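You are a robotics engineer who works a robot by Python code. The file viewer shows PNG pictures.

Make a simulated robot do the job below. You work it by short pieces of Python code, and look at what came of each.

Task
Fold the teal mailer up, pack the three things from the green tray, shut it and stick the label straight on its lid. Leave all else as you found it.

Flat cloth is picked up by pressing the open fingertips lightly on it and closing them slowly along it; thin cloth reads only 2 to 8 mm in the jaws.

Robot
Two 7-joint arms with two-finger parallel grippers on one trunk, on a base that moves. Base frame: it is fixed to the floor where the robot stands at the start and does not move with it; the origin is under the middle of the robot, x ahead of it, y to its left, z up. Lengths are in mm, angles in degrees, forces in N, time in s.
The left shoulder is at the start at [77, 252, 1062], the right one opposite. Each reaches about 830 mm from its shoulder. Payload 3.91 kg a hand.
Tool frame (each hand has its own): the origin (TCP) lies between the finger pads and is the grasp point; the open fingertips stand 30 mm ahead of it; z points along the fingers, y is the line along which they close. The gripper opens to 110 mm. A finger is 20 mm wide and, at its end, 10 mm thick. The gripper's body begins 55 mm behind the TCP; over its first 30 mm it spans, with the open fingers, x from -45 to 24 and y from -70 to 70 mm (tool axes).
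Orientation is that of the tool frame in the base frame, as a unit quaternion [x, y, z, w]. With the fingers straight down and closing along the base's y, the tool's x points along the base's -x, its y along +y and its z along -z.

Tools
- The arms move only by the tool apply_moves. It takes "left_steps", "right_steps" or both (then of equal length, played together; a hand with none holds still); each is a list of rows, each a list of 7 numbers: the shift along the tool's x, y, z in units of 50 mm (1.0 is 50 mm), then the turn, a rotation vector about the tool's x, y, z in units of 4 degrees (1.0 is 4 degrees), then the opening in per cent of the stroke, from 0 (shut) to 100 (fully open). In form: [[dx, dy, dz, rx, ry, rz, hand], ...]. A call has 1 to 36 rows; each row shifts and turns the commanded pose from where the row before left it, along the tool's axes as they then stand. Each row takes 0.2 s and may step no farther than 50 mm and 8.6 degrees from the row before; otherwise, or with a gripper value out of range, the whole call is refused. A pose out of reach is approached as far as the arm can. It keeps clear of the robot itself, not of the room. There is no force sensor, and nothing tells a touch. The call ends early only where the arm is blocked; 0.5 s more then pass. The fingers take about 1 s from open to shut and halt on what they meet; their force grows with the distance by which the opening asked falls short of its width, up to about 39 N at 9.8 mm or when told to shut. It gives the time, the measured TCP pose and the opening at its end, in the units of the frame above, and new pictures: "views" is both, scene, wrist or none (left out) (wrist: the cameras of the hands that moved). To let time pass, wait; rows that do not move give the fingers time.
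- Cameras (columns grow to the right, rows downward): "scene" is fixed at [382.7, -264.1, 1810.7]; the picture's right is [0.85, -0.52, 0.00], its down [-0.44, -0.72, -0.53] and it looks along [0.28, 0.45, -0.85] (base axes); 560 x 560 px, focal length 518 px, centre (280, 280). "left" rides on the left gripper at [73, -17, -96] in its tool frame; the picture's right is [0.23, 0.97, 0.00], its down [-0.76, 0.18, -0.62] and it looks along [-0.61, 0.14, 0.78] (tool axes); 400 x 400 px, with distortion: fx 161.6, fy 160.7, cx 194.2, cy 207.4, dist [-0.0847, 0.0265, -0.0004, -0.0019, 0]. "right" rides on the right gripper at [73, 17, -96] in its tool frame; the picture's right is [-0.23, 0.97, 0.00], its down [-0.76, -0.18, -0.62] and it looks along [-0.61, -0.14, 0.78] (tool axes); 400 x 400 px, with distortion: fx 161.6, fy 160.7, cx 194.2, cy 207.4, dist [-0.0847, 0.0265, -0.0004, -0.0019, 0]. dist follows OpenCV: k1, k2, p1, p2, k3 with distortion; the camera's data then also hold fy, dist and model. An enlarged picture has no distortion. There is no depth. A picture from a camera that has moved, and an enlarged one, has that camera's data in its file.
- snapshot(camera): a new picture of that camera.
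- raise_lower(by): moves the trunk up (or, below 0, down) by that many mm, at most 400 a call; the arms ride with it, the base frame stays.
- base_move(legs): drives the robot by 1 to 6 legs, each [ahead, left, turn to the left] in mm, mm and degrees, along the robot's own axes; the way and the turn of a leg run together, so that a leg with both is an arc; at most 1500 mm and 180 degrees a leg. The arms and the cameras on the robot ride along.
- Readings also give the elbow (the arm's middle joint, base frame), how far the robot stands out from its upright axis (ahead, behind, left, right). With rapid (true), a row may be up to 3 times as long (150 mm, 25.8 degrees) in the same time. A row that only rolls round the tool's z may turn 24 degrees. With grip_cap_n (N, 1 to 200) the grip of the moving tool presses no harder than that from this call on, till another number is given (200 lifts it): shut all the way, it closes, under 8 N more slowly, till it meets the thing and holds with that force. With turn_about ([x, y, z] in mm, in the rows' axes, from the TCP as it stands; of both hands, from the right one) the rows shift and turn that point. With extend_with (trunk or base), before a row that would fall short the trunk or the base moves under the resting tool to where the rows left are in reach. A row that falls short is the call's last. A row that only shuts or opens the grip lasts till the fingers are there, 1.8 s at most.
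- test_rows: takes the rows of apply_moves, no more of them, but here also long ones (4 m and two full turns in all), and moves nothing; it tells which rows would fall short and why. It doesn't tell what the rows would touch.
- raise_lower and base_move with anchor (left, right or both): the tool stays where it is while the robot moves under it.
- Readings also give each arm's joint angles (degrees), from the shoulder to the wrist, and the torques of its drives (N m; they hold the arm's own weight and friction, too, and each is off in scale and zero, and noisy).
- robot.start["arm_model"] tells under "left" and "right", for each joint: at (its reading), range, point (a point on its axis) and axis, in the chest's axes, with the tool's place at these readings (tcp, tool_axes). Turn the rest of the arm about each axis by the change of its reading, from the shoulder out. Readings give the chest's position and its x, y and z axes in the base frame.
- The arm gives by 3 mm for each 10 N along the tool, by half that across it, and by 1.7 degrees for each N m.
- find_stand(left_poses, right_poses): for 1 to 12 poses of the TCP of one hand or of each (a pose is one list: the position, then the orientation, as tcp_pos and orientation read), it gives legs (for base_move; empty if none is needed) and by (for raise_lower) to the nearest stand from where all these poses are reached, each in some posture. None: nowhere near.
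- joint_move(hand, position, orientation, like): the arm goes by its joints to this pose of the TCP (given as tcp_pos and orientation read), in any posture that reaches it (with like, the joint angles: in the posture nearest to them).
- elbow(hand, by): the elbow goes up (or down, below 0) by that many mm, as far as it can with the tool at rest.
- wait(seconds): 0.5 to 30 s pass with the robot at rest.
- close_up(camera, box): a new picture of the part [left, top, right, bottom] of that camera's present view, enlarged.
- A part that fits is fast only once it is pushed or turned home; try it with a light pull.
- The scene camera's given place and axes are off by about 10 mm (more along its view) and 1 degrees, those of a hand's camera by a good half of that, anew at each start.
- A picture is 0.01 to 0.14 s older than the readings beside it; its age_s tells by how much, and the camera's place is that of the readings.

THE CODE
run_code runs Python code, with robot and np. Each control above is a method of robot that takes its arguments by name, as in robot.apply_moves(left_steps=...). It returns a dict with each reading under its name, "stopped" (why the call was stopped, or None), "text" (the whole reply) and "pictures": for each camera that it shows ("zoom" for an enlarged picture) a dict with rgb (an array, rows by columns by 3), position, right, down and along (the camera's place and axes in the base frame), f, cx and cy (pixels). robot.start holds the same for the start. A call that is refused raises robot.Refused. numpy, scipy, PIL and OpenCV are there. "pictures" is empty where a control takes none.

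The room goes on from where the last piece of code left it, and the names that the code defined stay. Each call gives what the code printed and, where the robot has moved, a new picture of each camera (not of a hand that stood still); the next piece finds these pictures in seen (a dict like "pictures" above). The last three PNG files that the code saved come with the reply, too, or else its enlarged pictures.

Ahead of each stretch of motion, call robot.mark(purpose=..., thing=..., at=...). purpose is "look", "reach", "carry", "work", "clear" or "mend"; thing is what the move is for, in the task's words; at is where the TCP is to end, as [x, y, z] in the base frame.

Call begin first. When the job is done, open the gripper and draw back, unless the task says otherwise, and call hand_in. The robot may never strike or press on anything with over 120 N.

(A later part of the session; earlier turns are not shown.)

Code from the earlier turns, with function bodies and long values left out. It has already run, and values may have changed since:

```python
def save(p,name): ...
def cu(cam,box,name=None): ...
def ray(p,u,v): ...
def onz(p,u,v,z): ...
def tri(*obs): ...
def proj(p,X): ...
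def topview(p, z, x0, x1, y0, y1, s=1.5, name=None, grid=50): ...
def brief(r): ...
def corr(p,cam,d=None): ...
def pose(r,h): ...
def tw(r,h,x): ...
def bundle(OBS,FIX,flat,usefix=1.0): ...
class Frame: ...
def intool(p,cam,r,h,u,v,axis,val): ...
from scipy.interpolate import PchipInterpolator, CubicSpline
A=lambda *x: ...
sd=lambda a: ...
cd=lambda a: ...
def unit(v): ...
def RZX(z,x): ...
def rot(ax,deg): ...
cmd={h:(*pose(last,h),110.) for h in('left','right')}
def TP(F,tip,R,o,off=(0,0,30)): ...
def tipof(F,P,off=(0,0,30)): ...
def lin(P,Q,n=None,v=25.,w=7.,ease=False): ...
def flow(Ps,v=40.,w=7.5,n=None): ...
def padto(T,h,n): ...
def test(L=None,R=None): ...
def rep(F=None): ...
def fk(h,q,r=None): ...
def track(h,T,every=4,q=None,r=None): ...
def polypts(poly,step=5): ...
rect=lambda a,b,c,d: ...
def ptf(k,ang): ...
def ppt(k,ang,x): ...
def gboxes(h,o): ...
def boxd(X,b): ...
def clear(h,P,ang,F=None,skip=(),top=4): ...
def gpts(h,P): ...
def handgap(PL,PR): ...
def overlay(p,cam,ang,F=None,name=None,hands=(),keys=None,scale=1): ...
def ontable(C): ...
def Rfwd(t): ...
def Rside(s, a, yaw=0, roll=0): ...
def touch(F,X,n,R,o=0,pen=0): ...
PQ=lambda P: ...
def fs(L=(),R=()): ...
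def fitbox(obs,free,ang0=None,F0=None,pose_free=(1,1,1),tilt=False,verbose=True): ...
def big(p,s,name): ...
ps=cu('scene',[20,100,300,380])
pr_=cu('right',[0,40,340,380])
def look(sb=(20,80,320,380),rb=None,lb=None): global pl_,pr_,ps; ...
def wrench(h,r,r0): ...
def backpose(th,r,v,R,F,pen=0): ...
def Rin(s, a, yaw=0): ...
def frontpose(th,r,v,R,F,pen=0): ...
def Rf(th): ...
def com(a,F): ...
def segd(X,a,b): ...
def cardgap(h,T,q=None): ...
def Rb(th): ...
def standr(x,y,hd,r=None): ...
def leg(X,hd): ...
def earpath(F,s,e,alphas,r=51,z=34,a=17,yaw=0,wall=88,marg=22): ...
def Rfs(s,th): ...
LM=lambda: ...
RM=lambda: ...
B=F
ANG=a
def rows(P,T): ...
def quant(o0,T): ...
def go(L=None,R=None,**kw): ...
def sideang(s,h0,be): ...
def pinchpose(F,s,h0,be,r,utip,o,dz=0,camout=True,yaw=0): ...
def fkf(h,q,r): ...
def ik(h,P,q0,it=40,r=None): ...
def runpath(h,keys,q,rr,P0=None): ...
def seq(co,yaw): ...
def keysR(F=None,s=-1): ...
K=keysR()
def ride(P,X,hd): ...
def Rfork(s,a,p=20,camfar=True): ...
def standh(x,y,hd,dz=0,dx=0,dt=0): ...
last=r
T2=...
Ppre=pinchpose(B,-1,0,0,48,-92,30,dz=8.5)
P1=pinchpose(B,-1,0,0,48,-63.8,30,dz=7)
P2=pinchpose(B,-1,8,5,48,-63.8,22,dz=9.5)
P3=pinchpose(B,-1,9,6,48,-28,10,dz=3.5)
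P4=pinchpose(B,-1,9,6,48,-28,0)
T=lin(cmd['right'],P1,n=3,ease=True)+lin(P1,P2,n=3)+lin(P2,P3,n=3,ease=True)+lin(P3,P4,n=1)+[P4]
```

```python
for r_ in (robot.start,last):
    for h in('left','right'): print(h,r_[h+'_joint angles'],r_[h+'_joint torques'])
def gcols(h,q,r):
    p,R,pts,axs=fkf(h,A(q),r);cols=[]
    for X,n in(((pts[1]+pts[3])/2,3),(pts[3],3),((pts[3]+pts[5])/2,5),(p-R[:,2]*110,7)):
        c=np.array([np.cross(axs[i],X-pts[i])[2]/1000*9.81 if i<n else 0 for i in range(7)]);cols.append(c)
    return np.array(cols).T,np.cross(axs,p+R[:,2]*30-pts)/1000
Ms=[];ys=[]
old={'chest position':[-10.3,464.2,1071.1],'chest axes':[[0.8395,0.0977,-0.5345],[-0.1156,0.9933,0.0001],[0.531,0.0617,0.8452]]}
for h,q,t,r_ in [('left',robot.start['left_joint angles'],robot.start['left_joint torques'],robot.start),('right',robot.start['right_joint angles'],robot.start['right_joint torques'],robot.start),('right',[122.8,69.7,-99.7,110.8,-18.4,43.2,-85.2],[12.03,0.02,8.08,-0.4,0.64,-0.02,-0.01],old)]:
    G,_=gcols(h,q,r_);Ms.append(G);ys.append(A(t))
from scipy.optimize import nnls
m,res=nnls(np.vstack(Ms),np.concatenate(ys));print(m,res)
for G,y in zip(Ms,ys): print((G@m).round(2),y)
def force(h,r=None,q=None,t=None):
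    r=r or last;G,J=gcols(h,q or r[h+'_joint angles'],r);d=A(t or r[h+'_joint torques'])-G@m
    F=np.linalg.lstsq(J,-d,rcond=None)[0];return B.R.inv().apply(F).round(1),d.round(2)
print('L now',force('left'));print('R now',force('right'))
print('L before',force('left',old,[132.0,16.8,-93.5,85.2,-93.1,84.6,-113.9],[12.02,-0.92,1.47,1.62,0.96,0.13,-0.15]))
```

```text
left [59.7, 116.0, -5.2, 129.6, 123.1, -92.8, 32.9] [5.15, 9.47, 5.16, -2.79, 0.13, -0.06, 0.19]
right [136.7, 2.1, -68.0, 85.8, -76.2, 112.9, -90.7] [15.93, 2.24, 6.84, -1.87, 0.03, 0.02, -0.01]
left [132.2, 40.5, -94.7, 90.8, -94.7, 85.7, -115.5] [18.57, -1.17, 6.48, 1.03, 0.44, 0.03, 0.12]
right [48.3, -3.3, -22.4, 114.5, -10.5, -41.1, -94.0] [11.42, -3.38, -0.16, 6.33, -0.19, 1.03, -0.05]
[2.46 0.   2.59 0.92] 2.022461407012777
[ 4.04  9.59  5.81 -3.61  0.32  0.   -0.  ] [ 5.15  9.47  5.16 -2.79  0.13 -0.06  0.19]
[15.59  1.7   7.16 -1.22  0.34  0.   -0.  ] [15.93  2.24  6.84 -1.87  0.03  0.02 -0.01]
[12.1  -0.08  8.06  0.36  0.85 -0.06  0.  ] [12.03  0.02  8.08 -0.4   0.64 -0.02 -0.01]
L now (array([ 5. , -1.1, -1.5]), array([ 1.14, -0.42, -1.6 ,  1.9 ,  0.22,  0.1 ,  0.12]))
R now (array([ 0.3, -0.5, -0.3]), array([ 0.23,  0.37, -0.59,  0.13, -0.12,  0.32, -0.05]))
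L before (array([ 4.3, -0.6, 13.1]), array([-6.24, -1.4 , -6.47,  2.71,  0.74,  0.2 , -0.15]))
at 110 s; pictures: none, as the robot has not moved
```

```python
ps2=cu('scene',(40,120,220,300));big(ps2,1.6,'a.png')
ang0={**ANG,**sideang(-1,9,6)}
Fn,an=fitbox([('scene',ps,1.6,{'G':(425,622),'G2':(721,431),'R':(629,326),'O':(316,520),'L':(527,227),'E':(222,409),'C':(42,44),'P':(438,191),'K':(309,252)})],['outR','inR','back','front','beR','feR'],ang0)
overlay(ps,'scene',an,Fn,'b.png',scale=1.6)
overlay(ps2,'scene',an,Fn,'c.png',scale=1.6)
print(tipof(Fn,RM()),tipof(Fn,LM()))
```

```text
s G 0.5; s G2 0.5; s R 1.0; s O 0.6; s L 1.6; s E 0.1; s C 1.2; s P 0.0; s K 0.0; 
frame in TF [102.2  25.2   0. ] yaw -5.56 dz,pitch,roll [-0.  0.  0.] {'back': 68.5, 'front': 75.6, 'lid': -1.9, 'flR': 0.0, 'flL': 0.7, 'beL': -8.4, 'beR': 73.1, 'outR': 9.1, 'outL': 0.4, 'feL': -5.2, 'feR': 81.7, 'spR': 3.0, 'inR': 3.2}
[ -47.91 -246.     26.06] [23.15 44.61  2.75]
at 110 s; pictures: a.png, b.png, c.png
```

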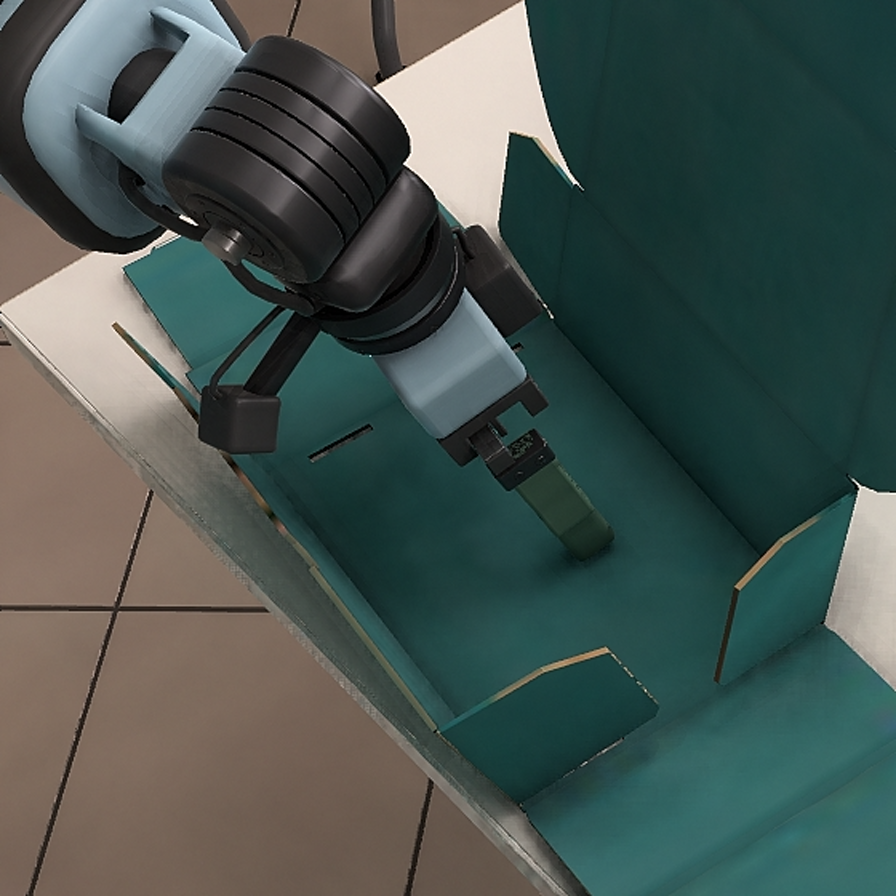

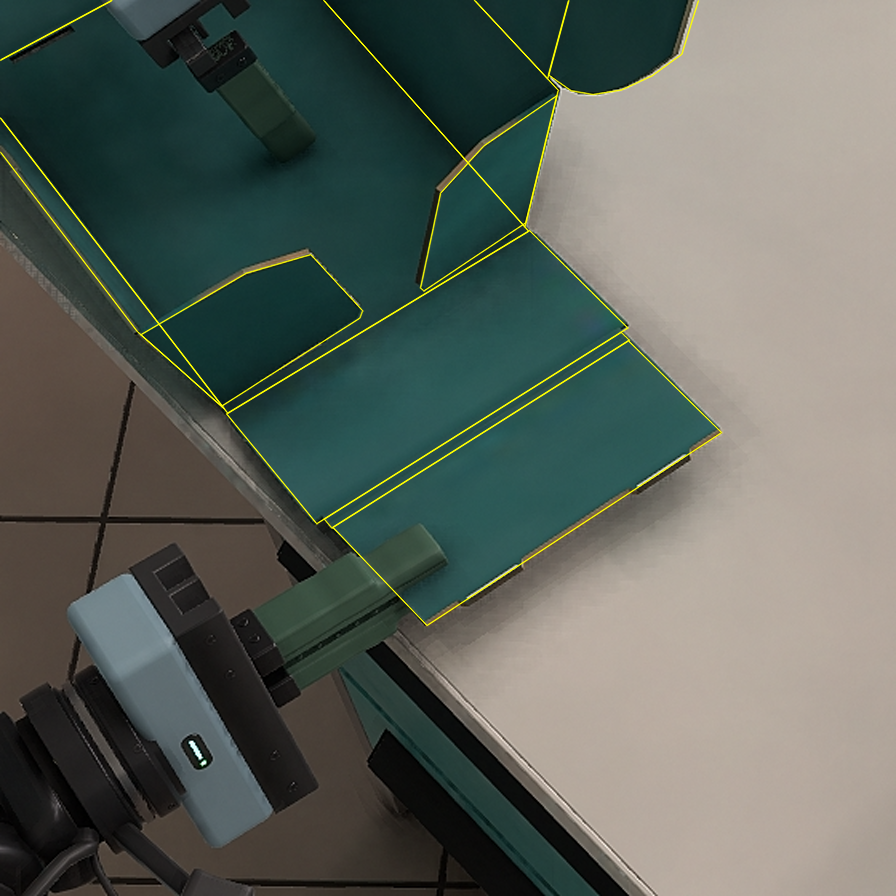

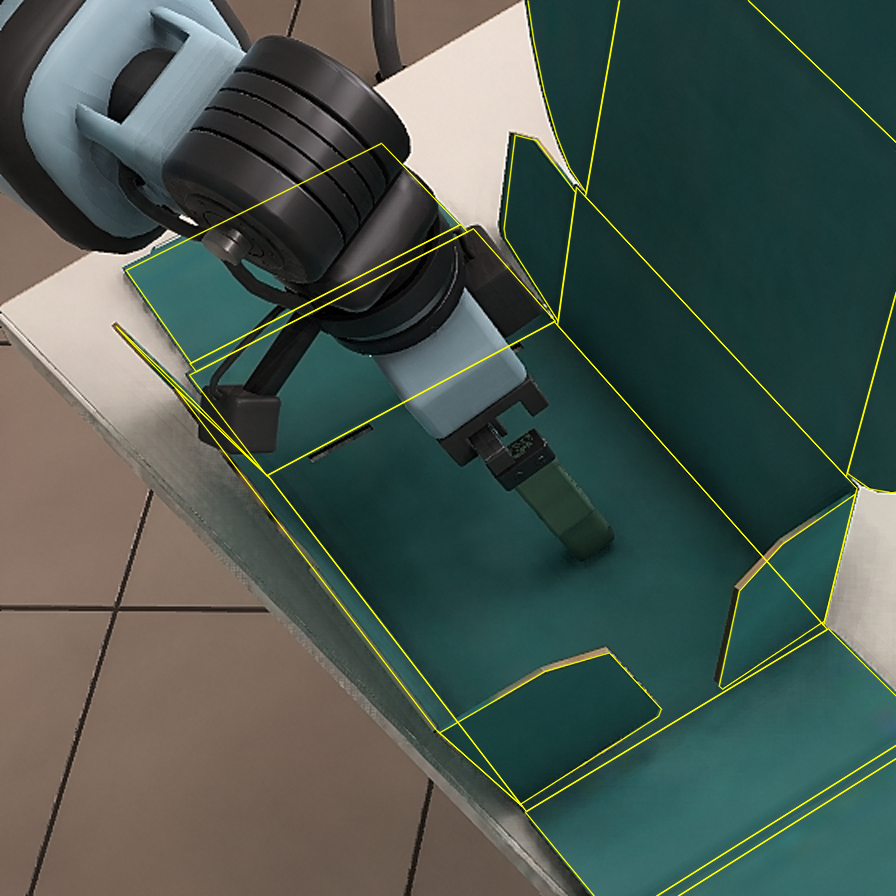

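```python
B=Fn;ANG={k:float(v) for k,v in an.items()}
cmd['left']=(LM()[0],cmd['left'][1],110.)
P=(cmd['left'][0]+A(0,0,-6),cmd['left'][1],110.)
robot.mark(purpose='mend',thing='base of the teal mailer',at=[float(v) for v in P[0]])
go(L=lin(cmd['left'],P,n=2))
print(last['left_joint torques'],force('left'),force('right'))
```

```text
left tip [23.  44.7  2.5] err [-0.2  0.   5.7] rot [-0.  -0.8  0.1] open 109.5 J [ 132   40  -95   91  -95   86 -116] elb [-172.  321.  204.]
right tip [ -48.1 -245.9   26. ] err [-1.3  0.6  1.2] rot [-0.1 -0.4  0.5] open 1.9 J [ 48  -3 -22 114 -11 -41 -94] elb [-518. -267. -152.]
t 110.8 chest [-77.0, 433.0, 1072.8]
[12.55, -1.4, 3.25, 1.31, 0.6, -0.25, 0.25] (array([2.9, 0.3, 9.8]), array([-4.89, -0.66, -4.83,  2.17,  0.38, -0.18,  0.25])) (array([ 0.2, -0.9, -1.6]), array([ 0.95, -0.21, -0.69,  0.77, -0.1 ,  0.3 , -0.04]))
at 111 s; pictures: scene
```

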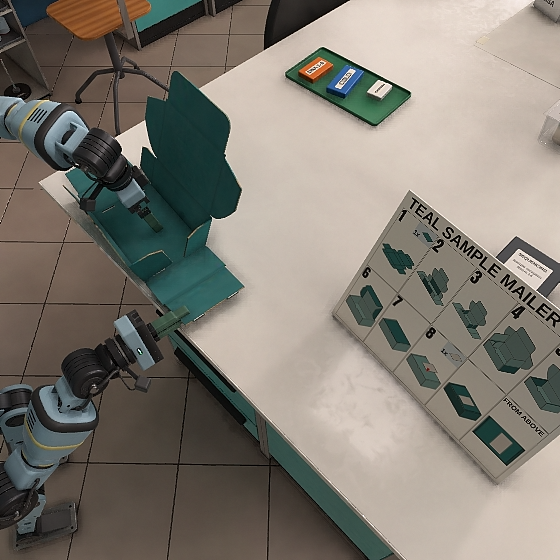

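```python
def attach(F,k,ang,P):
    Rp,t=ptf(k,ang);return (Rp.inv().apply(F.l(P[0])-t),Rp.inv()*F.R.inv()*P[1])
def carried(F,k,ang,rel,o):
    Rp,t=ptf(k,ang);return (F.w(Rp.apply(rel[0])+t),F.R*Rp*rel[1],float(o))
rel=attach(B,'inR',ANG,(RM()[0],cmd['right'][1]));print(rel[0],rel[1].as_matrix().T.round(3))
rel=(A(rel[0][0],rel[0][1],-1.5),rel[1])
def rollpath(F,s,rel,keys,step=7.):
    keys=A(keys);tot=keys.sum(1);d=np.r_[0,np.cumsum(np.maximum(np.abs(np.diff(tot)),np.abs(np.diff(keys[:,0]))))]
    n=int(np.ceil(d[-1]/step*1.1));x=np.arange(1,n+1)/n;x=(0.8*x+0.2*(3*x**2-2*x**3))*d[-1];f=PchipInterpolator(d,keys)
    hb=f(x);return [carried(F,'in'+('L' if s>0 else 'R'),sideang(s,*v),rel,0) for v in hb],hb
T,hb=rollpath(B,-1,rel,[(9.1,6.2),(6,50),(5,100),(5,148)])
print(len(T),test(R=T))
for i in(5,10,15,len(T)-1): print(hb[i].round(),clear('right',T[i],{**ANG,**sideang(-1,*hb[i])},skip=[('tip','inR'),('fing','inR'),('car','inR')],top=3))
T2,hb2=rollpath(B,-1,rel,[(5,148),(25,118),(50,85),(88,58)])
for i in range(0,len(T2),2): print(hb2[i].round(),clear('right',T2[i],{**ANG,**sideang(-1,*hb2[i])},skip=[('tip','inR'),('fing','inR'),('car','inR')],top=3),handgap(cmd['left'],T2[i]))
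PL=(cmd['left'][0]+A(0,0,-7),cmd['left'][1],110.)
robot.mark(purpose='work',thing='right side wall of the teal mailer',at=[float(v) for v in T[-1][0]])
go(L=lin(cmd['left'],PL,n=2),R=T)
print(force('left'),force('right'))
look(sb=(80,180,260,360),rb=(50,50,350,350))
overlay(ps,'scene',{**ANG,**sideang(-1,5,148)},B,'c.png',keys=['inR','spR','outR','base'],scale=1.6);
```

```text
[ -78.07 -247.82    0.03] [[-0.05 -1.   -0.01]
 [-0.01  0.01 -1.  ]
 [ 1.   -0.05 -0.01]]
22 every row is in reach
[ 6. 44.] [(30.8, 'fing+1', 'table'), (34.0, 'fing+1', 'spR'), (34.0, 'fing-1', 'spR')]
[ 5. 79.] [(34.0, 'fing+1', 'spR'), (34.0, 'fing-1', 'spR'), (34.0, 'tip+1', 'spR')]
[  5. 113.] [(30.7, 'fing-1', 'outR'), (32.8, 'tip-1', 'outR'), (34.0, 'fing+1', 'spR')]
[  5. 148.] [(10.8, 'fing-1', 'outR'), (15.2, 'tip-1', 'outR'), (17.5, 'fing-1', 'table')]
[ 10. 140.] [(15.8, 'fing-1', 'outR'), (19.8, 'tip-1', 'outR'), (20.4, 'tip-1', 'feR')] (111.8, 'cam')
[ 21. 123.] [(17.5, 'tip-1', 'feR'), (19.3, 'fing-1', 'feR'), (22.0, 'fing-1', 'front')] (111.2, 'cam')
[ 34. 106.] [(11.2, 'tip-1', 'feR'), (12.6, 'fing-1', 'feR'), (16.1, 'fing-1', 'front')] (111.6, 'cam')
[46. 89.] [(11.8, 'tip-1', 'feR'), (12.5, 'fing-1', 'feR'), (15.3, 'fing-1', 'front')] (101.0, 'body')
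[59. 76.] [(10.4, 'tip-1', 'feR'), (10.7, 'fing-1', 'feR'), (12.3, 'fing-1', 'front')] (85.5, 'body')
[72. 67.] [(15.8, 'fing-1', 'front'), (20.5, 'fing-1', 'feR'), (20.6, 'car-1', 'front')] (70.9, 'body')
[83. 60.] [(15.9, 'fing-1', 'front'), (20.6, 'car-1', 'front'), (27.8, 'fing+1', 'front')] (54.7, 'tip-1')
left tip [23.2 43.8  1.3] err [-0.2 -0.8 11.5] rot [-0.  -1.1 -0.4] open 109.5 J [ 132   41  -95   91  -95   86 -116] elb [-171.  322.  200.]
right tip [ -50.2 -157.6   36.1] err [-2.1 -1.7  3.1] rot [-0.1  0.5 -0.8] open 1.9 J [  94   22  -82  113  -25  -68 -159] elb [-405. -442.    8.]
t 115.6 chest [-76.9, 432.3, 1070.7]
(array([ 1.9,  2.5, 21.7]), array([-11.02,  -1.54,  -8.61,   2.72,   0.98,  -0.47,   0.53])) (array([ 3. , -2.6, -0.6]), array([ 0.24, -1.38, -1.15,  1.68, -0.55,  1.38,  0.04]))
at 116 s; pictures: scene, right, a.png, b.png, c.png
```

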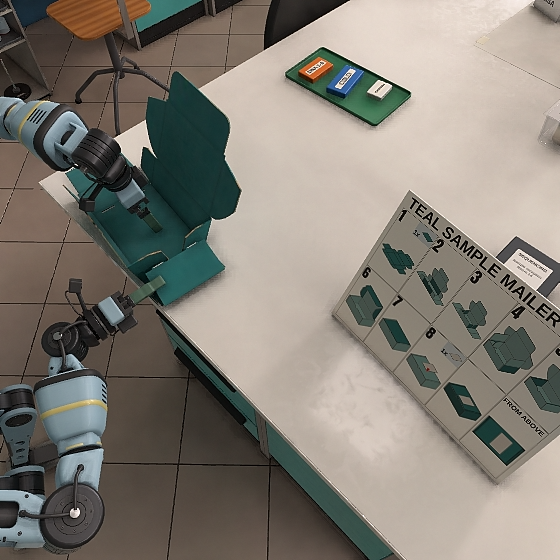

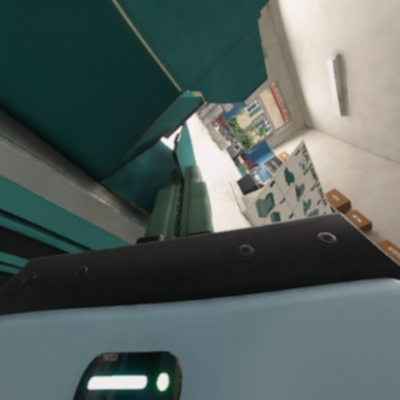

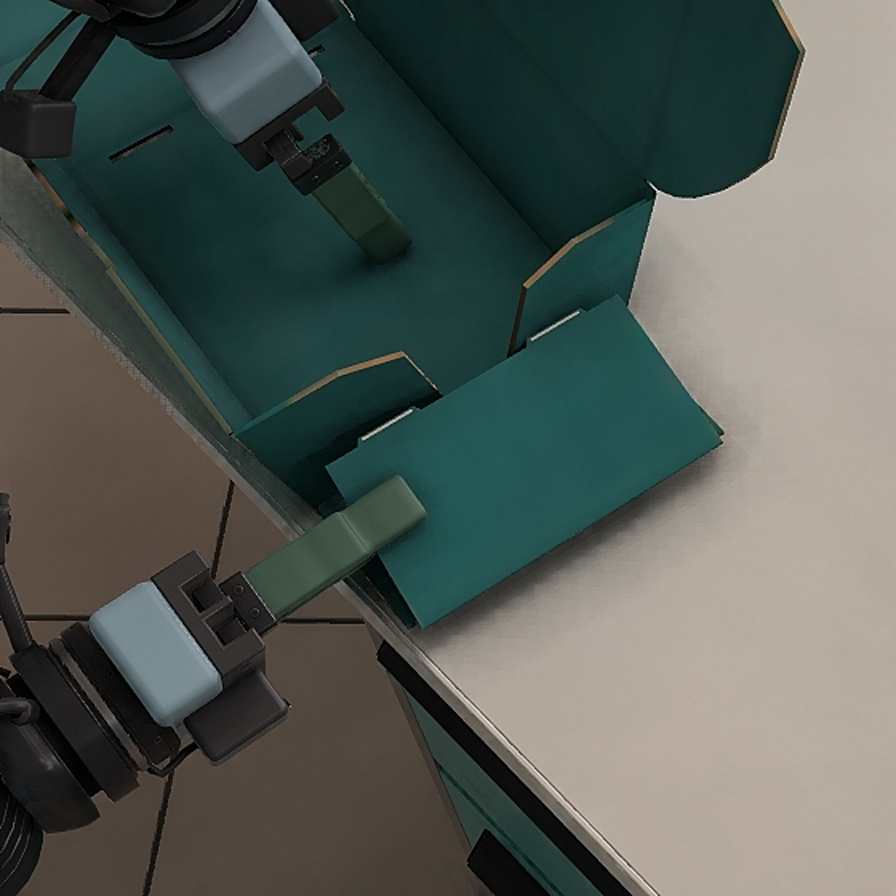

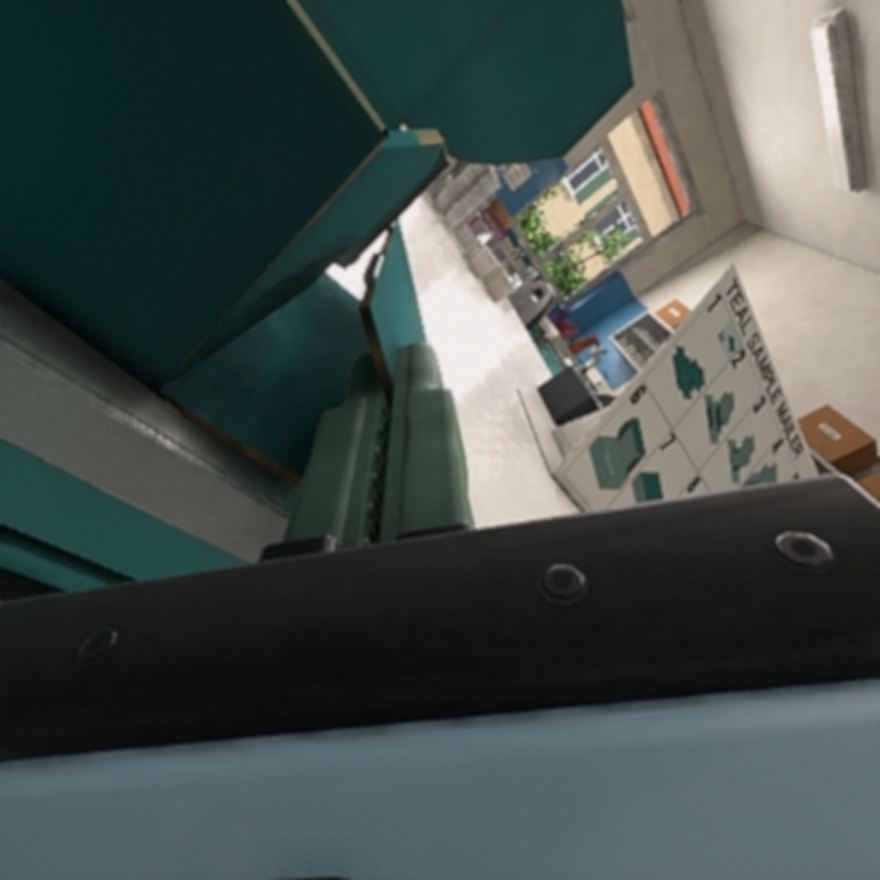

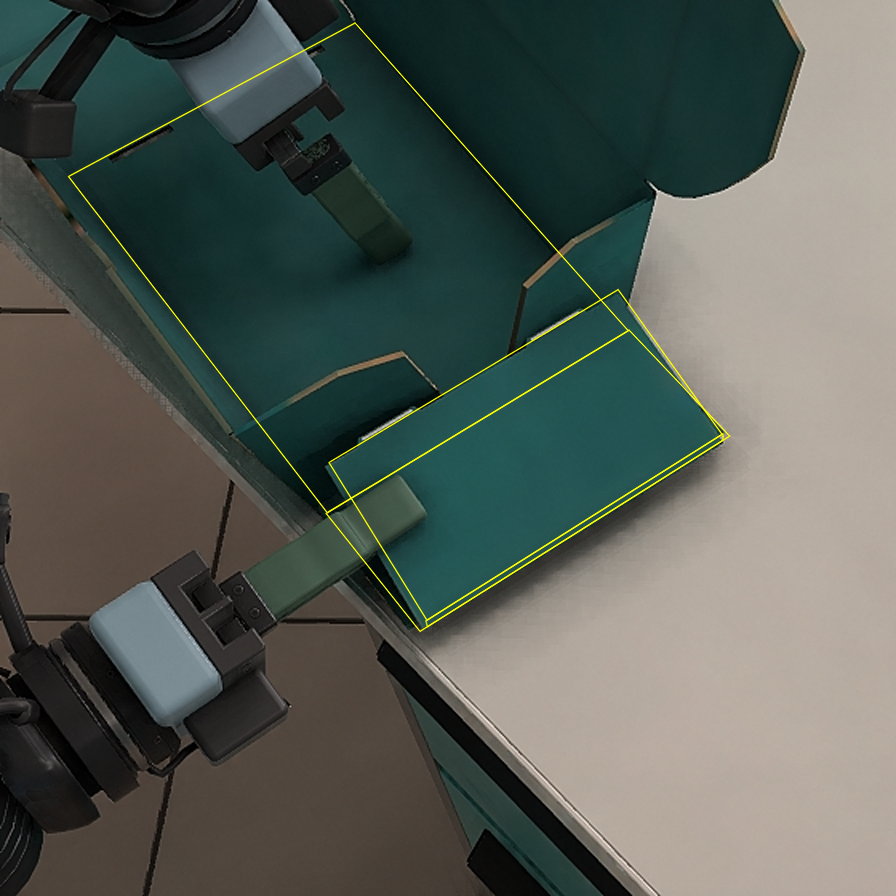

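```python
T2,hb2=rollpath(B,-1,rel,[(5,148),(19,118),(48,84),(88,60)])
print(len(T2),test(R=T2))
print([clear('right',T2[i],{**ANG,**sideang(-1,*hb2[i])},skip=[('tip','inR'),('fing','inR'),('car','inR')],top=1)[0] for i in range(0,len(T2),2)])
robot.mark(purpose='work',thing='right side wall of the teal mailer',at=[float(v) for v in T2[-1][0]])
go(R=T2)
print(force('left'),force('right'))
look(sb=(80,170,260,350),rb=(50,50,350,350))
overlay(ps,'scene',{**ANG,**sideang(-1,88,60)},B,'c.png',keys=['inR','spR','outR','base','beR','feR'],scale=1.6);
```

```text
14 every row is in reach
[(17.5, 'fing-1', 'outR'), (22.4, 'tip-1', 'feR'), (17.2, 'tip-1', 'feR'), (15.0, 'tip-1', 'feR'), (11.1, 'tip-1', 'feR'), (15.5, 'fing-1', 'front'), (14.9, 'fing-1', 'front')]
left tip [23.3 43.8  1.2] err [-0.1 -0.8 11.4] rot [-0.  -1.1 -0.4] open 109.5 J [ 132   41  -95   91  -95   86 -116] elb [-171.  322.  200.]
right tip [-49.5 -78.1 108.5] err [-1.4 -0.1  1. ] rot [-0.   0.6 -0.6] open 1.9 J [ 104    9  -83  110  -15  -79 -157] elb [-345. -380.   57.]
t 118.8 chest [-78.2, 431.8, 1072.7]
(array([ 1.5,  1.7, 21.1]), array([-10.61,  -1.18,  -8.67,   2.36,   0.95,  -0.37,   0.46])) (array([ 2.6, -1.2, -4.4]), array([ 2.61, -1.4 ,  0.63,  1.65, -1.47,  0.67, -0.14]))
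at 119 s; pictures: scene, right, a.png, b.png, c.png
```

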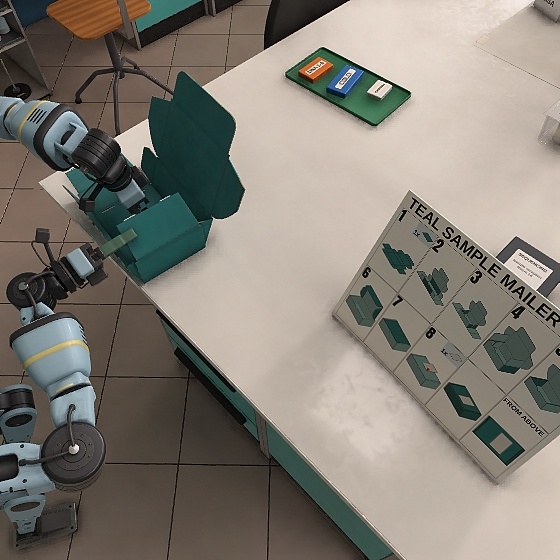

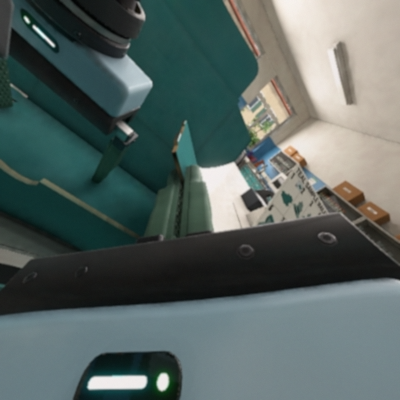

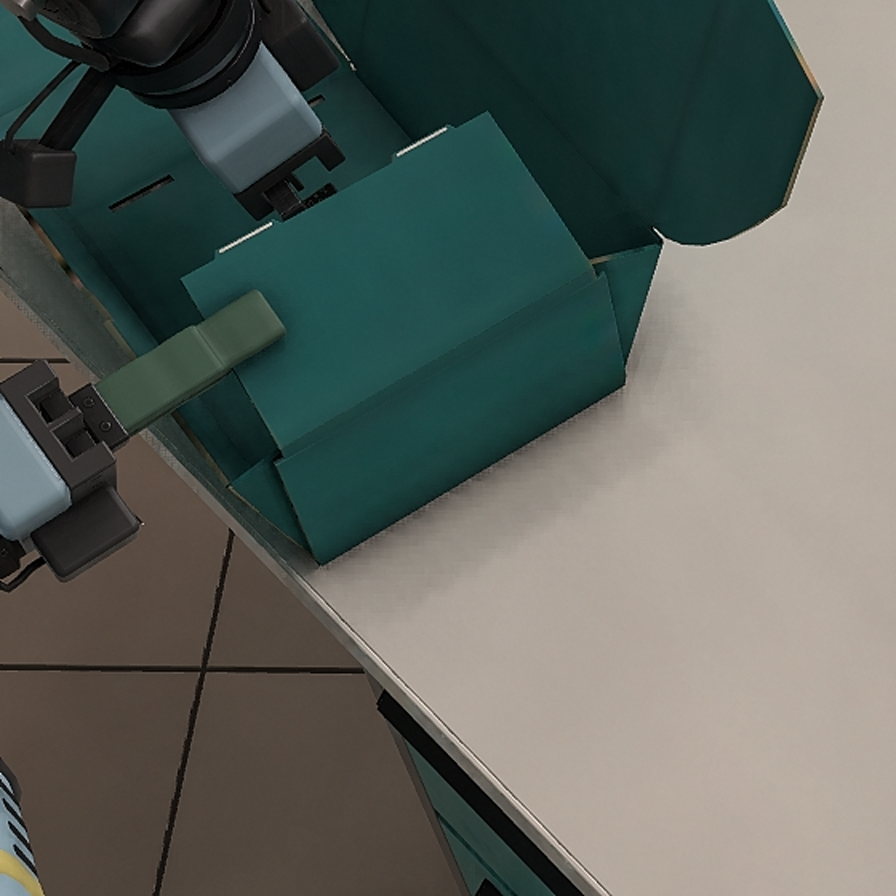

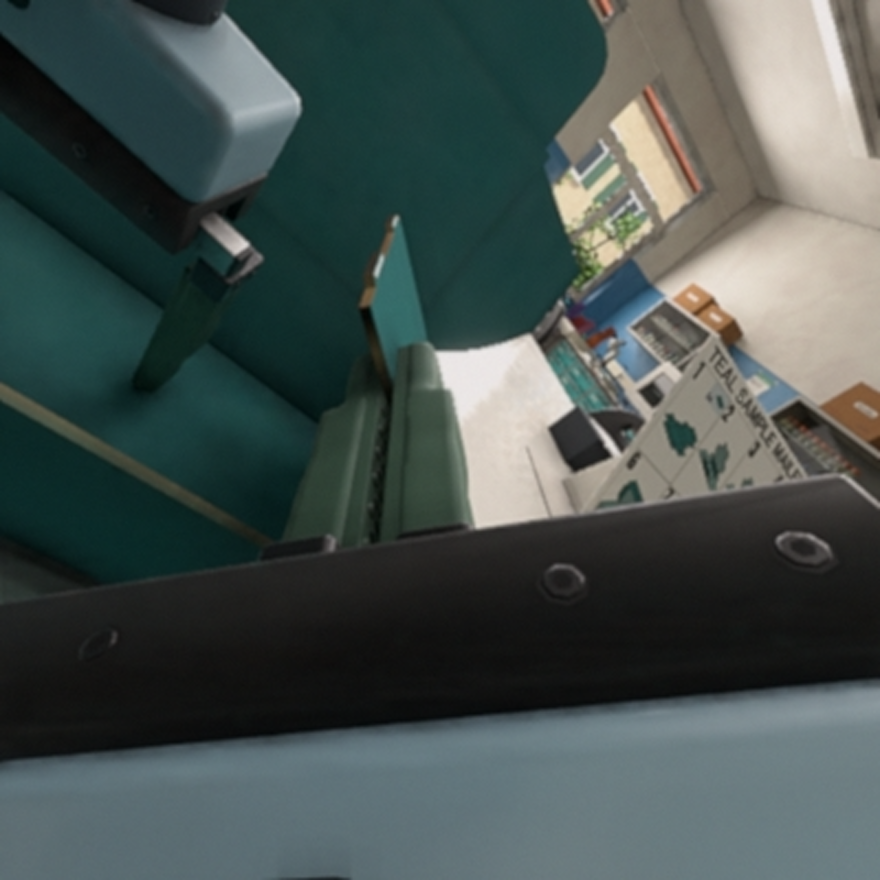

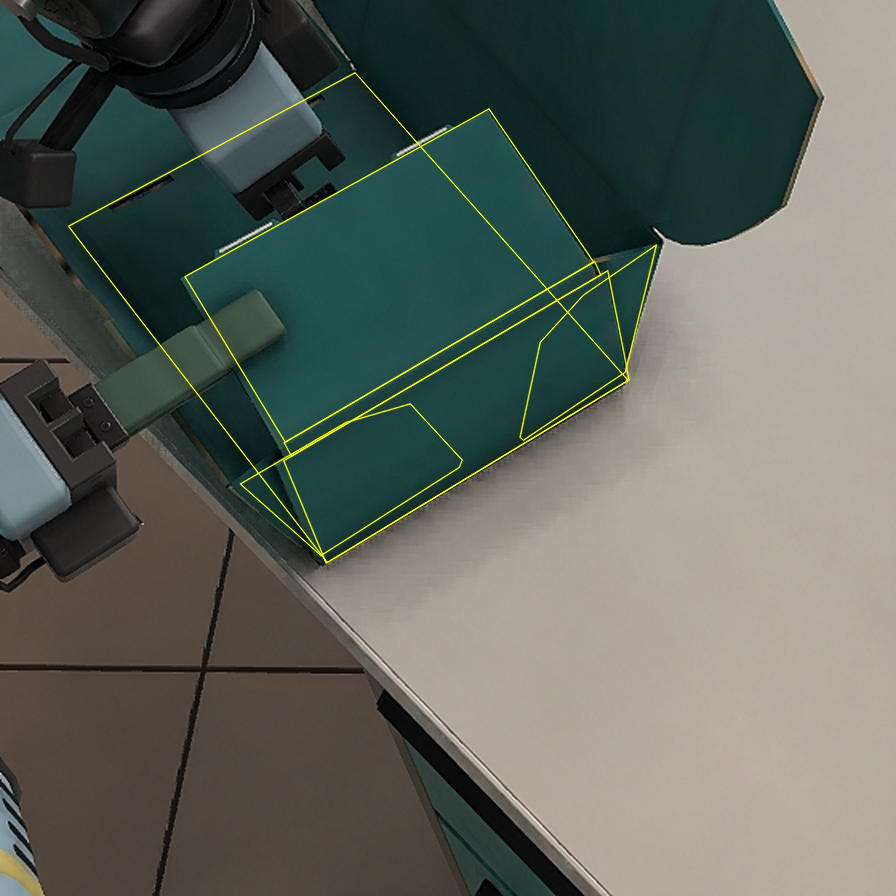

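```python
pl_=cu('left',(0,120,200,320));big(pl_,2.2,'a.png')
ang0={**ANG,**sideang(-1,88,60),'beR':90,'feR':90}
Fn,an=fitbox([('scene',ps,1.6,{'G':(181,277),'G2':(487,112),'R':(606,276),'O':(276,463),('outR',-76.5,-117.5,-2.5):(320,565),('outR',76.5,-117.5,-2.5):(625,383),'C':(141,193),'BR':(658,243),'FR':(230,486)})],['outR','inR','back','front'],ang0)
overlay(pl_,'left',an,Fn,'b.png',scale=2.2)
overlay(ps,'scene',an,Fn,'c.png',scale=1.6);
```

```text
s G 0.5; s G2 0.5; s R 1.1; s O 0.4; s ('outR', -76.5, -117.5, -2.5) 0.3; s ('outR', 76.5, -117.5, -2.5) 0.6; s C 0.9; s BR 0.6; s FR 1.6; 
frame in TF [100.8  25.5   0. ] yaw -6.12 dz,pitch,roll [ 0. -0. -0.] {'back': 66.1, 'front': 74.3, 'lid': -1.9, 'flR': 0.0, 'flL': 0.7, 'beL': -8.4, 'beR': 90.0, 'outR': 86.8, 'outL': 0.4, 'feL': -5.2, 'feR': 90.0, 'spR': 30.0, 'inR': 28.3}
at 119 s; pictures: a.png, b.png, c.png
```

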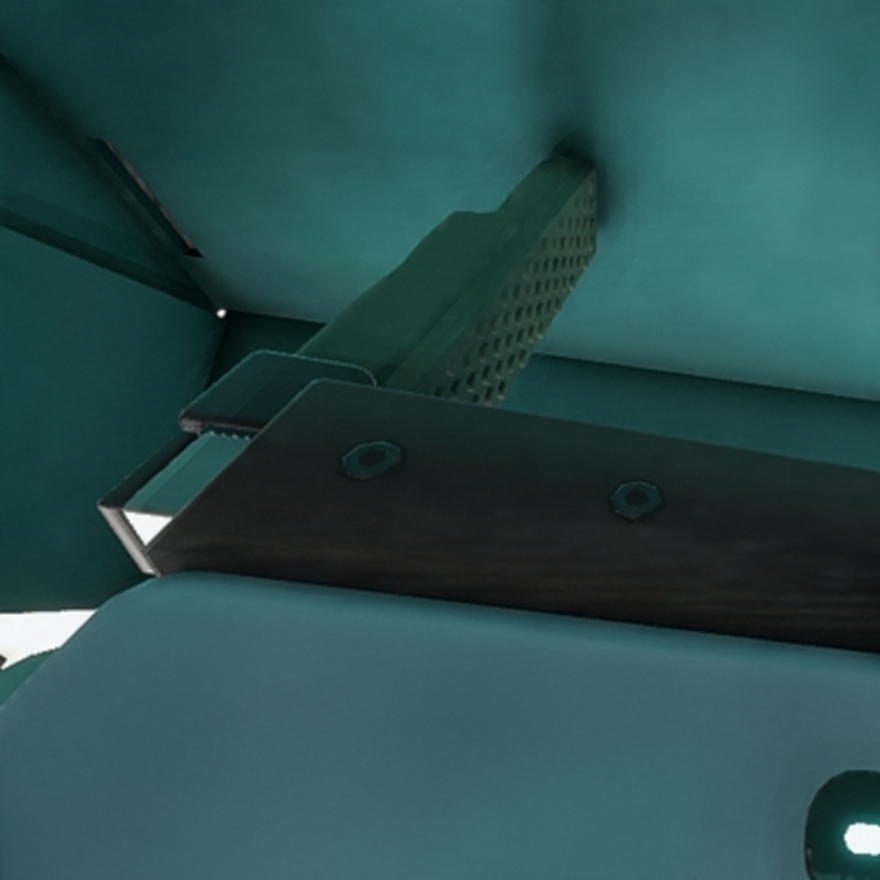

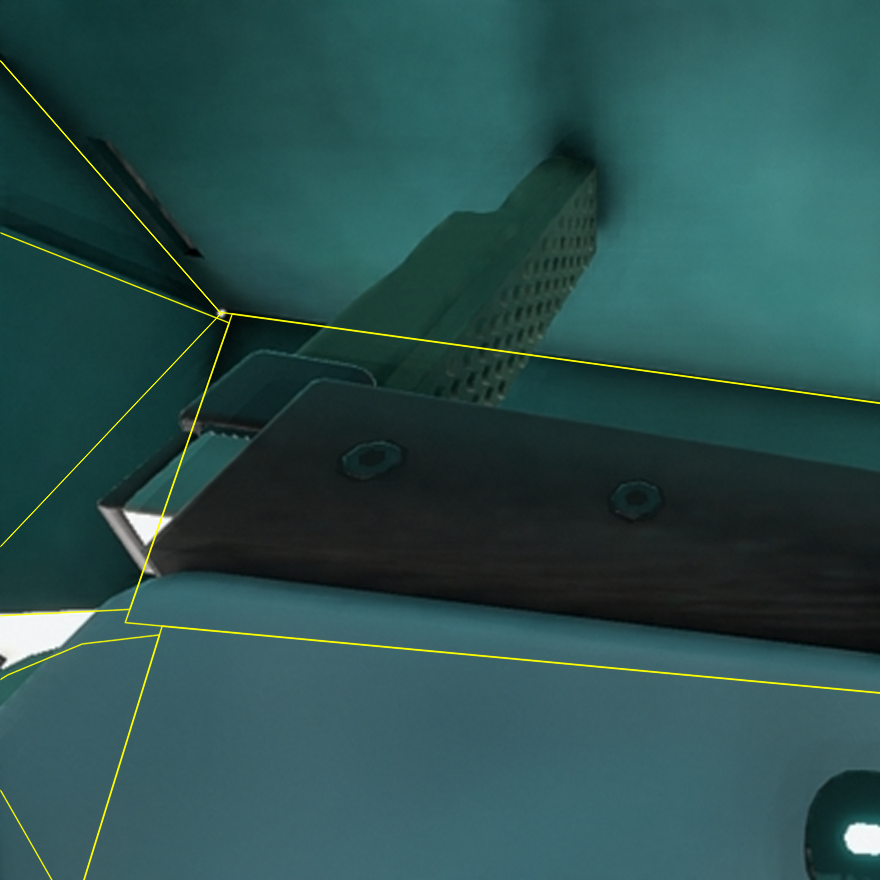

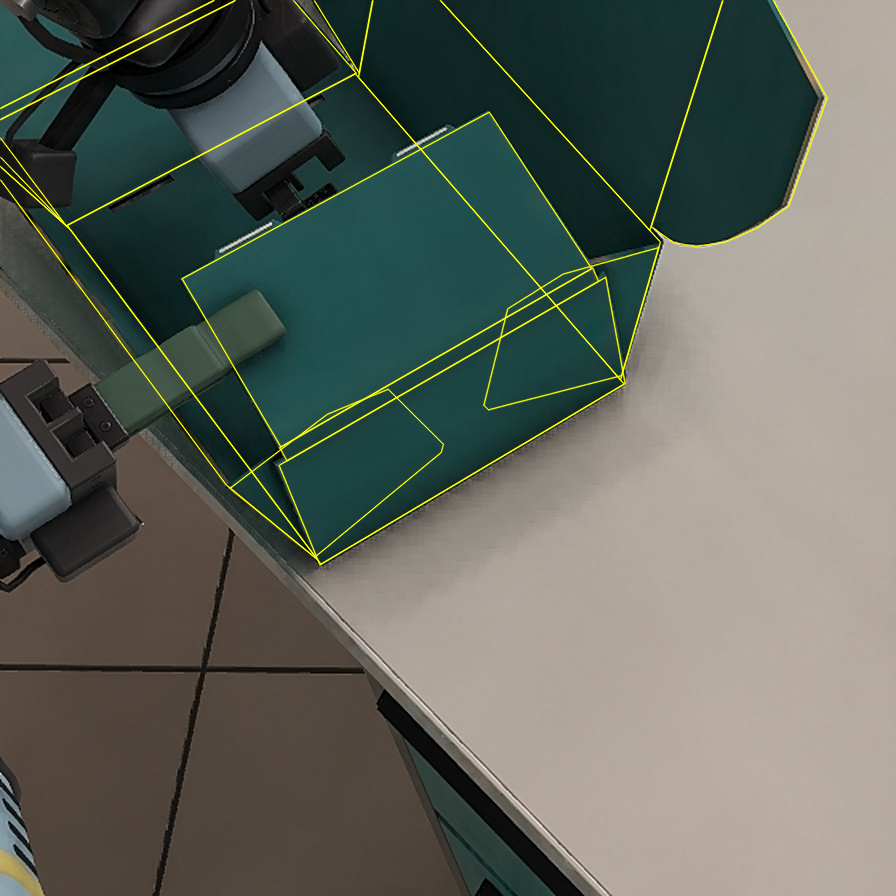

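```python
B=Fn;ANG={k:float(v) for k,v in an.items()}
def forkpose(F,s,Po,Pi,u,p,o=None):
    """Po, Pi: (distance from the box's middle, height) of the outer and the inner pad's front edge"""
    Po=A(Po);Pi=A(Pi);d=Po-Pi;a=np.degrees(np.arctan2(d[0],-d[1]));m=(Po+Pi)/2
    return TP(F,[u,s*m[0],m[1]],Rfork(s,a,p),np.linalg.norm(d) if o is None else o,off=(-10,0,30))
def onwall(s,h0,be,r):
    n='L' if s>0 else 'R';X=ppt('in'+n,sideang(s,h0,be),[0,s*(202.5+r),-3]);return A(s*X[1],X[2])
def onout(s,h0,r):
    n='L' if s>0 else 'R';X=ppt('out'+n,sideang(s,h0,0),[0,s*(117.5+r),-3]);return A(s*X[1],X[2])
def upper(Po,o,a): return A(Po)+o*A(-sd(a),cd(a))
print(onwall(-1,90,68,48),onout(-1,90,26),onout(-1,42,30))
for p in(20,30,40):
    uf=10
    Fk=[forkpose(B,-1,(225,55),upper((225,55),110,33),uf-30,p+5),forkpose(B,-1,onout(-1,42,34),upper(onout(-1,42,34),110,33),uf,p),forkpose(B,-1,onout(-1,90,28),upper(onout(-1,90,28),104,33),uf,p)]
    for be,ro in((68,28),(90,36),(120,36),(150,33),(178,30)): Fk.append(forkpose(B,-1,onout(-1,90,ro),onwall(-1,90,be,48),uf,p))
    Prel=(cmd['right'][0]+B.R.apply([-45,-8,3]),cmd['right'][1],30.)
    Pmid=TP(B,[-105,-190,125],Rfork(-1,33,62),80)
    w,out=runpath('right',[Prel,Pmid]+Fk,A(last['right_joint angles']),last,cmd['right'])
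    print(p,round(w,1));print(np.array(out))
    print('card',cardgap('right',[Prel,Pmid]+Fk),'gap',[handgap(cmd['left'],P)[0] for P in Fk])
    for P,(h0,be) in zip(Fk,[(42,68),(42,68),(90,68),(90,68),(90,90),(90,120),(90,150),(90,178)]):
        print(round(P[2]),clear('right',P,{**ANG,'back':66 if be<80 else 82,**sideang(-1,h0,be)},skip=[('tip','inR'),('tip','outR')],top=3))
```

```text
[ 69.92 101.76] [119.   24.5] [140.8   17.46]
20 0.0
[[ 110   12  -90  120  -14  -87 -151]
 [  79   22  -35  127   34  -69  -96]
 [ 100   16  -37   74   88  -75 -141]
 [ 102    4  -41   60   86  -72 -147]
 [ 103    2  -42   60   85  -71 -145]
 [ 102    2  -42   60   85  -71 -145]
 [ 109    1  -49   59   79  -76 -142]
 [ 115   -3  -58   56   72  -81 -140]
 [ 120   -7  -66   52   68  -85 -141]
 [ 122   -8  -70   50   66  -87 -141]]
card [434, 356, 225, 222, 238, 234, 264, 292, 308, 309] gap [144.8, 55.8, 36.3, 40.8, 31.4, 31.4, 34.4, 28.6]
110 [(45.6, 'fing-1', 'inR'), (46.1, 'tip+1', 'spR'), (49.6, 'tip+1', 'table')]
110 [(1.1, 'body', 'inR'), (4.3, 'fing+1', 'outR'), (6.9, 'fing+1', 'spR')]
104 [(4.3, 'tip+1', 'beR'), (18.0, 'tip+1', 'feR'), (19.3, 'tip+1', 'base')]
90 [(4.3, 'tip+1', 'beR'), (18.0, 'tip+1', 'feR'), (19.3, 'tip+1', 'base')]
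73 [(3.1, 'tip+1', 'beR'), (17.1, 'fing+1', 'outR'), (19.0, 'fing-1', 'inR')]
55 [(3.1, 'tip+1', 'beR'), (10.9, 'fing+1', 'outR'), (14.8, 'fing-1', 'inR')]
34 [(3.3, 'tip+1', 'beR'), (5.0, 'fing+1', 'outR'), (8.5, 'fing-1', 'inR')]
11 [(-1.3, 'fing-1', 'inR'), (-1.3, 'fing-1', 'spR'), (1.8, 'fing+1', 'outR')]
30 0.0
[[ 110   12  -90  120  -14  -87 -151]
 [  79   22  -35  127   34  -69  -96]
 [  95   19  -37   86   78  -67 -132]
 [  97    8  -42   74   77  -64 -136]
 [  98    5  -43   74   75  -63 -134]
 [  97    6  -43   74   75  -63 -134]
 [ 104    4  -50   73   68  -70 -132]
 [ 110    2  -58   70   62  -77 -131]
 [ 115   -1  -64   67   58  -82 -132]
 [ 116   -2  -68   66   55  -85 -133]]
card [434, 356, 247, 239, 256, 252, 278, 306, 317, 319] gap [144.8, 55.8, 36.3, 40.8, 31.4, 31.4, 33.0, 27.8]
110 [(43.3, 'fing-1', 'inR'), (46.1, 'tip+1', 'spR'), (49.6, 'tip+1', 'table')]
110 [(-8.1, 'body', 'inR'), (3.8, 'fing+1', 'outR'), (6.1, 'body', 'spR')]
104 [(4.7, 'tip+1', 'beR'), (17.4, 'tip+1', 'feR'), (19.3, 'tip+1', 'base')]
90 [(4.7, 'tip+1', 'beR'), (17.4, 'tip+1', 'feR'), (19.2, 'fing-1', 'inR')]
73 [(3.1, 'tip+1', 'beR'), (15.7, 'fing+1', 'outR'), (17.6, 'fing-1', 'inR')]
55 [(3.1, 'tip+1', 'beR'), (10.1, 'fing+1', 'outR'), (13.5, 'fing-1', 'inR')]
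34 [(3.2, 'tip+1', 'beR'), (4.8, 'fing+1', 'outR'), (7.8, 'fing-1', 'inR')]
11 [(-1.3, 'fing-1', 'inR'), (-1.3, 'fing-1', 'spR'), (1.6, 'fing+1', 'outR')]
40 0.0
[[ 110   12  -90  120  -14  -87 -151]
 [  79   22  -35  127   34  -69  -96]
 [  91   20  -37   95   65  -61 -122]
 [  93   10  -43   84   63  -58 -125]
 [  93    7  -44   84   61  -58 -122]
 [  93    8  -44   84   61  -57 -123]
 [  99    7  -50   83   55  -65 -122]
 [ 105    4  -57   81   50  -73 -124]
 [ 110    2  -64   79   46  -79 -126]
 [ 112    1  -67   78   44  -82 -128]]
card [434, 356, 265, 256, 272, 268, 294, 318, 326, 327] gap [144.8, 55.8, 36.3, 40.8, 31.4, 31.4, 32.1, 28.0]
110 [(40.4, 'fing-1', 'inR'), (46.1, 'tip+1', 'spR'), (49.6, 'tip+1', 'table')]
110 [(-16.4, 'body', 'inR'), (-5.4, 'body', 'spR'), (-2.2, 'body', 'outR')]
104 [(4.9, 'tip+1', 'beR'), (14.9, 'body', 'outR'), (14.9, 'body', 'spR')]
90 [(4.9, 'tip+1', 'beR'), (14.8, 'body', 'outR'), (14.8, 'body', 'spR')]
73 [(3.1, 'tip+1', 'beR'), (10.2, 'body', 'inR'), (10.2, 'body', 'spR')]
55 [(2.8, 'body', 'inR'), (2.8, 'body', 'spR'), (3.1, 'tip+1', 'beR')]
34 [(-2.6, 'body', 'outR'), (-2.6, 'body', 'spR'), (-2.3, 'body', 'inR')]
11 [(-5.2, 'body', 'spR'), (-5.1, 'body', 'outR'), (-4.7, 'body', 'inR')]
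at 119 s; pictures: none, as the robot has not moved
```

```python
uf=0;pf=22
Po0=forkpose(B,-1,(205,45),upper((205,45),110,33),uf-15,pf+3)
Pa=(cmd['right'][0]+B.R.apply([-12,-6,3]),cmd['right'][1],24.)
Prel=(cmd['right'][0]+B.R.apply([-48,-22,8]),cmd['right'][1],40.)
Pmid=TP(B,[-112,-190,125],Rfork(-1,33,62),85)
Pm2=forkpose(B,-1,(228,60),upper((228,60),110,33),uf-50,pf+15)
T=lin(cmd['right'],Pa,n=2)+flow([Pa,Prel,Pmid,Pm2,Po0],v=45,w=8)
print(len(T),test(R=T))
for st in((35,60),(42,68),(55,55),(55,80)):
    print(st,[clear('right',P,{**ANG,**sideang(-1,*st)},top=1)[0] for P in T[4::2]])
print(cardgap('right',T[::3]))
```

```text
26 every row is in reach
(35, 60) [(12.3, 'tip-1', 'front'), (16.9, 'tip-1', 'front'), (24.4, 'tip-1', 'front'), (28.7, 'tip+1', 'inR'), (34.5, 'tip+1', 'inR'), (41.4, 'tip+1', 'inR'), (45.4, 'tip+1', 'inR'), (48.5, 'tip+1', 'inR'), (45.9, 'tip+1', 'inR'), (30.0, 'tip-1', 'inR'), (26.1, 'tip-1', 'inR')]
(42, 68) [(12.3, 'tip-1', 'front'), (16.9, 'tip-1', 'front'), (24.4, 'tip-1', 'front'), (34.8, 'tip-1', 'front'), (40.7, 'tip-1', 'inR'), (41.7, 'tip-1', 'inR'), (45.2, 'tip-1', 'inR'), (50.5, 'tip-1', 'inR'), (47.5, 'tip-1', 'inR'), (28.8, 'tip-1', 'inR'), (17.1, 'tip-1', 'inR')]
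(55, 55) [(12.3, 'tip-1', 'front'), (16.9, 'tip-1', 'front'), (24.4, 'tip-1', 'front'), (34.8, 'tip-1', 'front'), (36.6, 'tip-1', 'inR'), (38.4, 'tip-1', 'inR'), (43.3, 'tip-1', 'inR'), (49.4, 'tip-1', 'inR'), (46.8, 'tip-1', 'inR'), (31.0, 'tip-1', 'inR'), (19.4, 'tip-1', 'inR')]
(55, 80) [(12.3, 'tip-1', 'front'), (16.9, 'tip-1', 'front'), (24.4, 'tip-1', 'front'), (34.8, 'tip-1', 'front'), (42.7, 'tip-1', 'inR'), (49.3, 'tip-1', 'inR'), (58.1, 'tip-1', 'inR'), (61.4, 'tip+1', 'outR'), (59.3, 'tip+1', 'outR'), (60.2, 'tip+1', 'table'), (47.2, 'tip+1', 'table')]
[415, 422, 401, 384, 372, 363, 360, 325, 246]
at 119 s; pictures: scene
```

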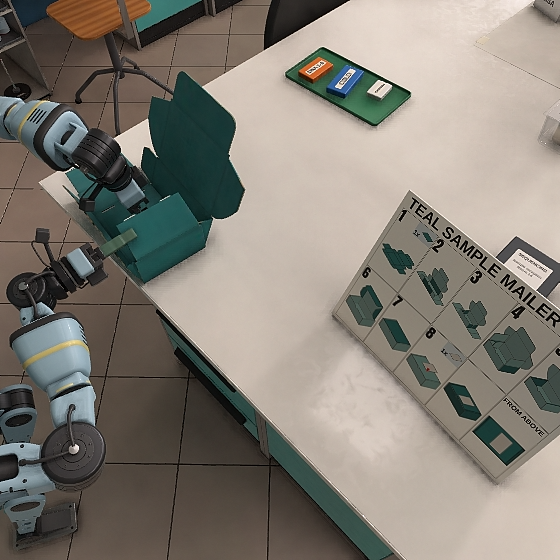

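```python
robot.mark(purpose='reach',thing='right side wall of the teal mailer',at=[float(v) for v in Po0[0]])
go(R=T)
print(force('left'),force('right'))
look(sb=(80,170,260,350),rb=(50,50,350,350))
overlay(pr_,'right',{**ANG,**sideang(-1,42,68)},B,'c.png',keys=['inR','spR','outR','base','beR','feR'],scale=2.2);
```

```text
left tip [23.9 43.7  1.3] err [-0.4 -1.  11.5] rot [-0.1 -1.1 -0.4] open 109.5 J [ 132   41  -95   91  -95   85 -116] elb [-173.  320.  200.]
right tip [  -7.6 -179.4   95.3] err [-1.6 -0.8  2. ] rot [-0.1  0.1  0.2] open 110.3 J [  98   11  -34   74   82  -77 -141] elb [-357. -404.   42.]
t 125.1 chest [-78.5, 431.8, 1072.7]
(array([ 1. ,  1.5, 21.2]), array([-10.47,  -1.25,  -8.91,   1.97,   0.87,  -0.04,   0.57])) (array([-0.6,  0.4, -0.6]), array([ 0.65,  0.41, -0.17,  0.08, -0.13,  0.26, -0.05]))
at 125 s; pictures: scene, right, a.png, b.png, c.png
```

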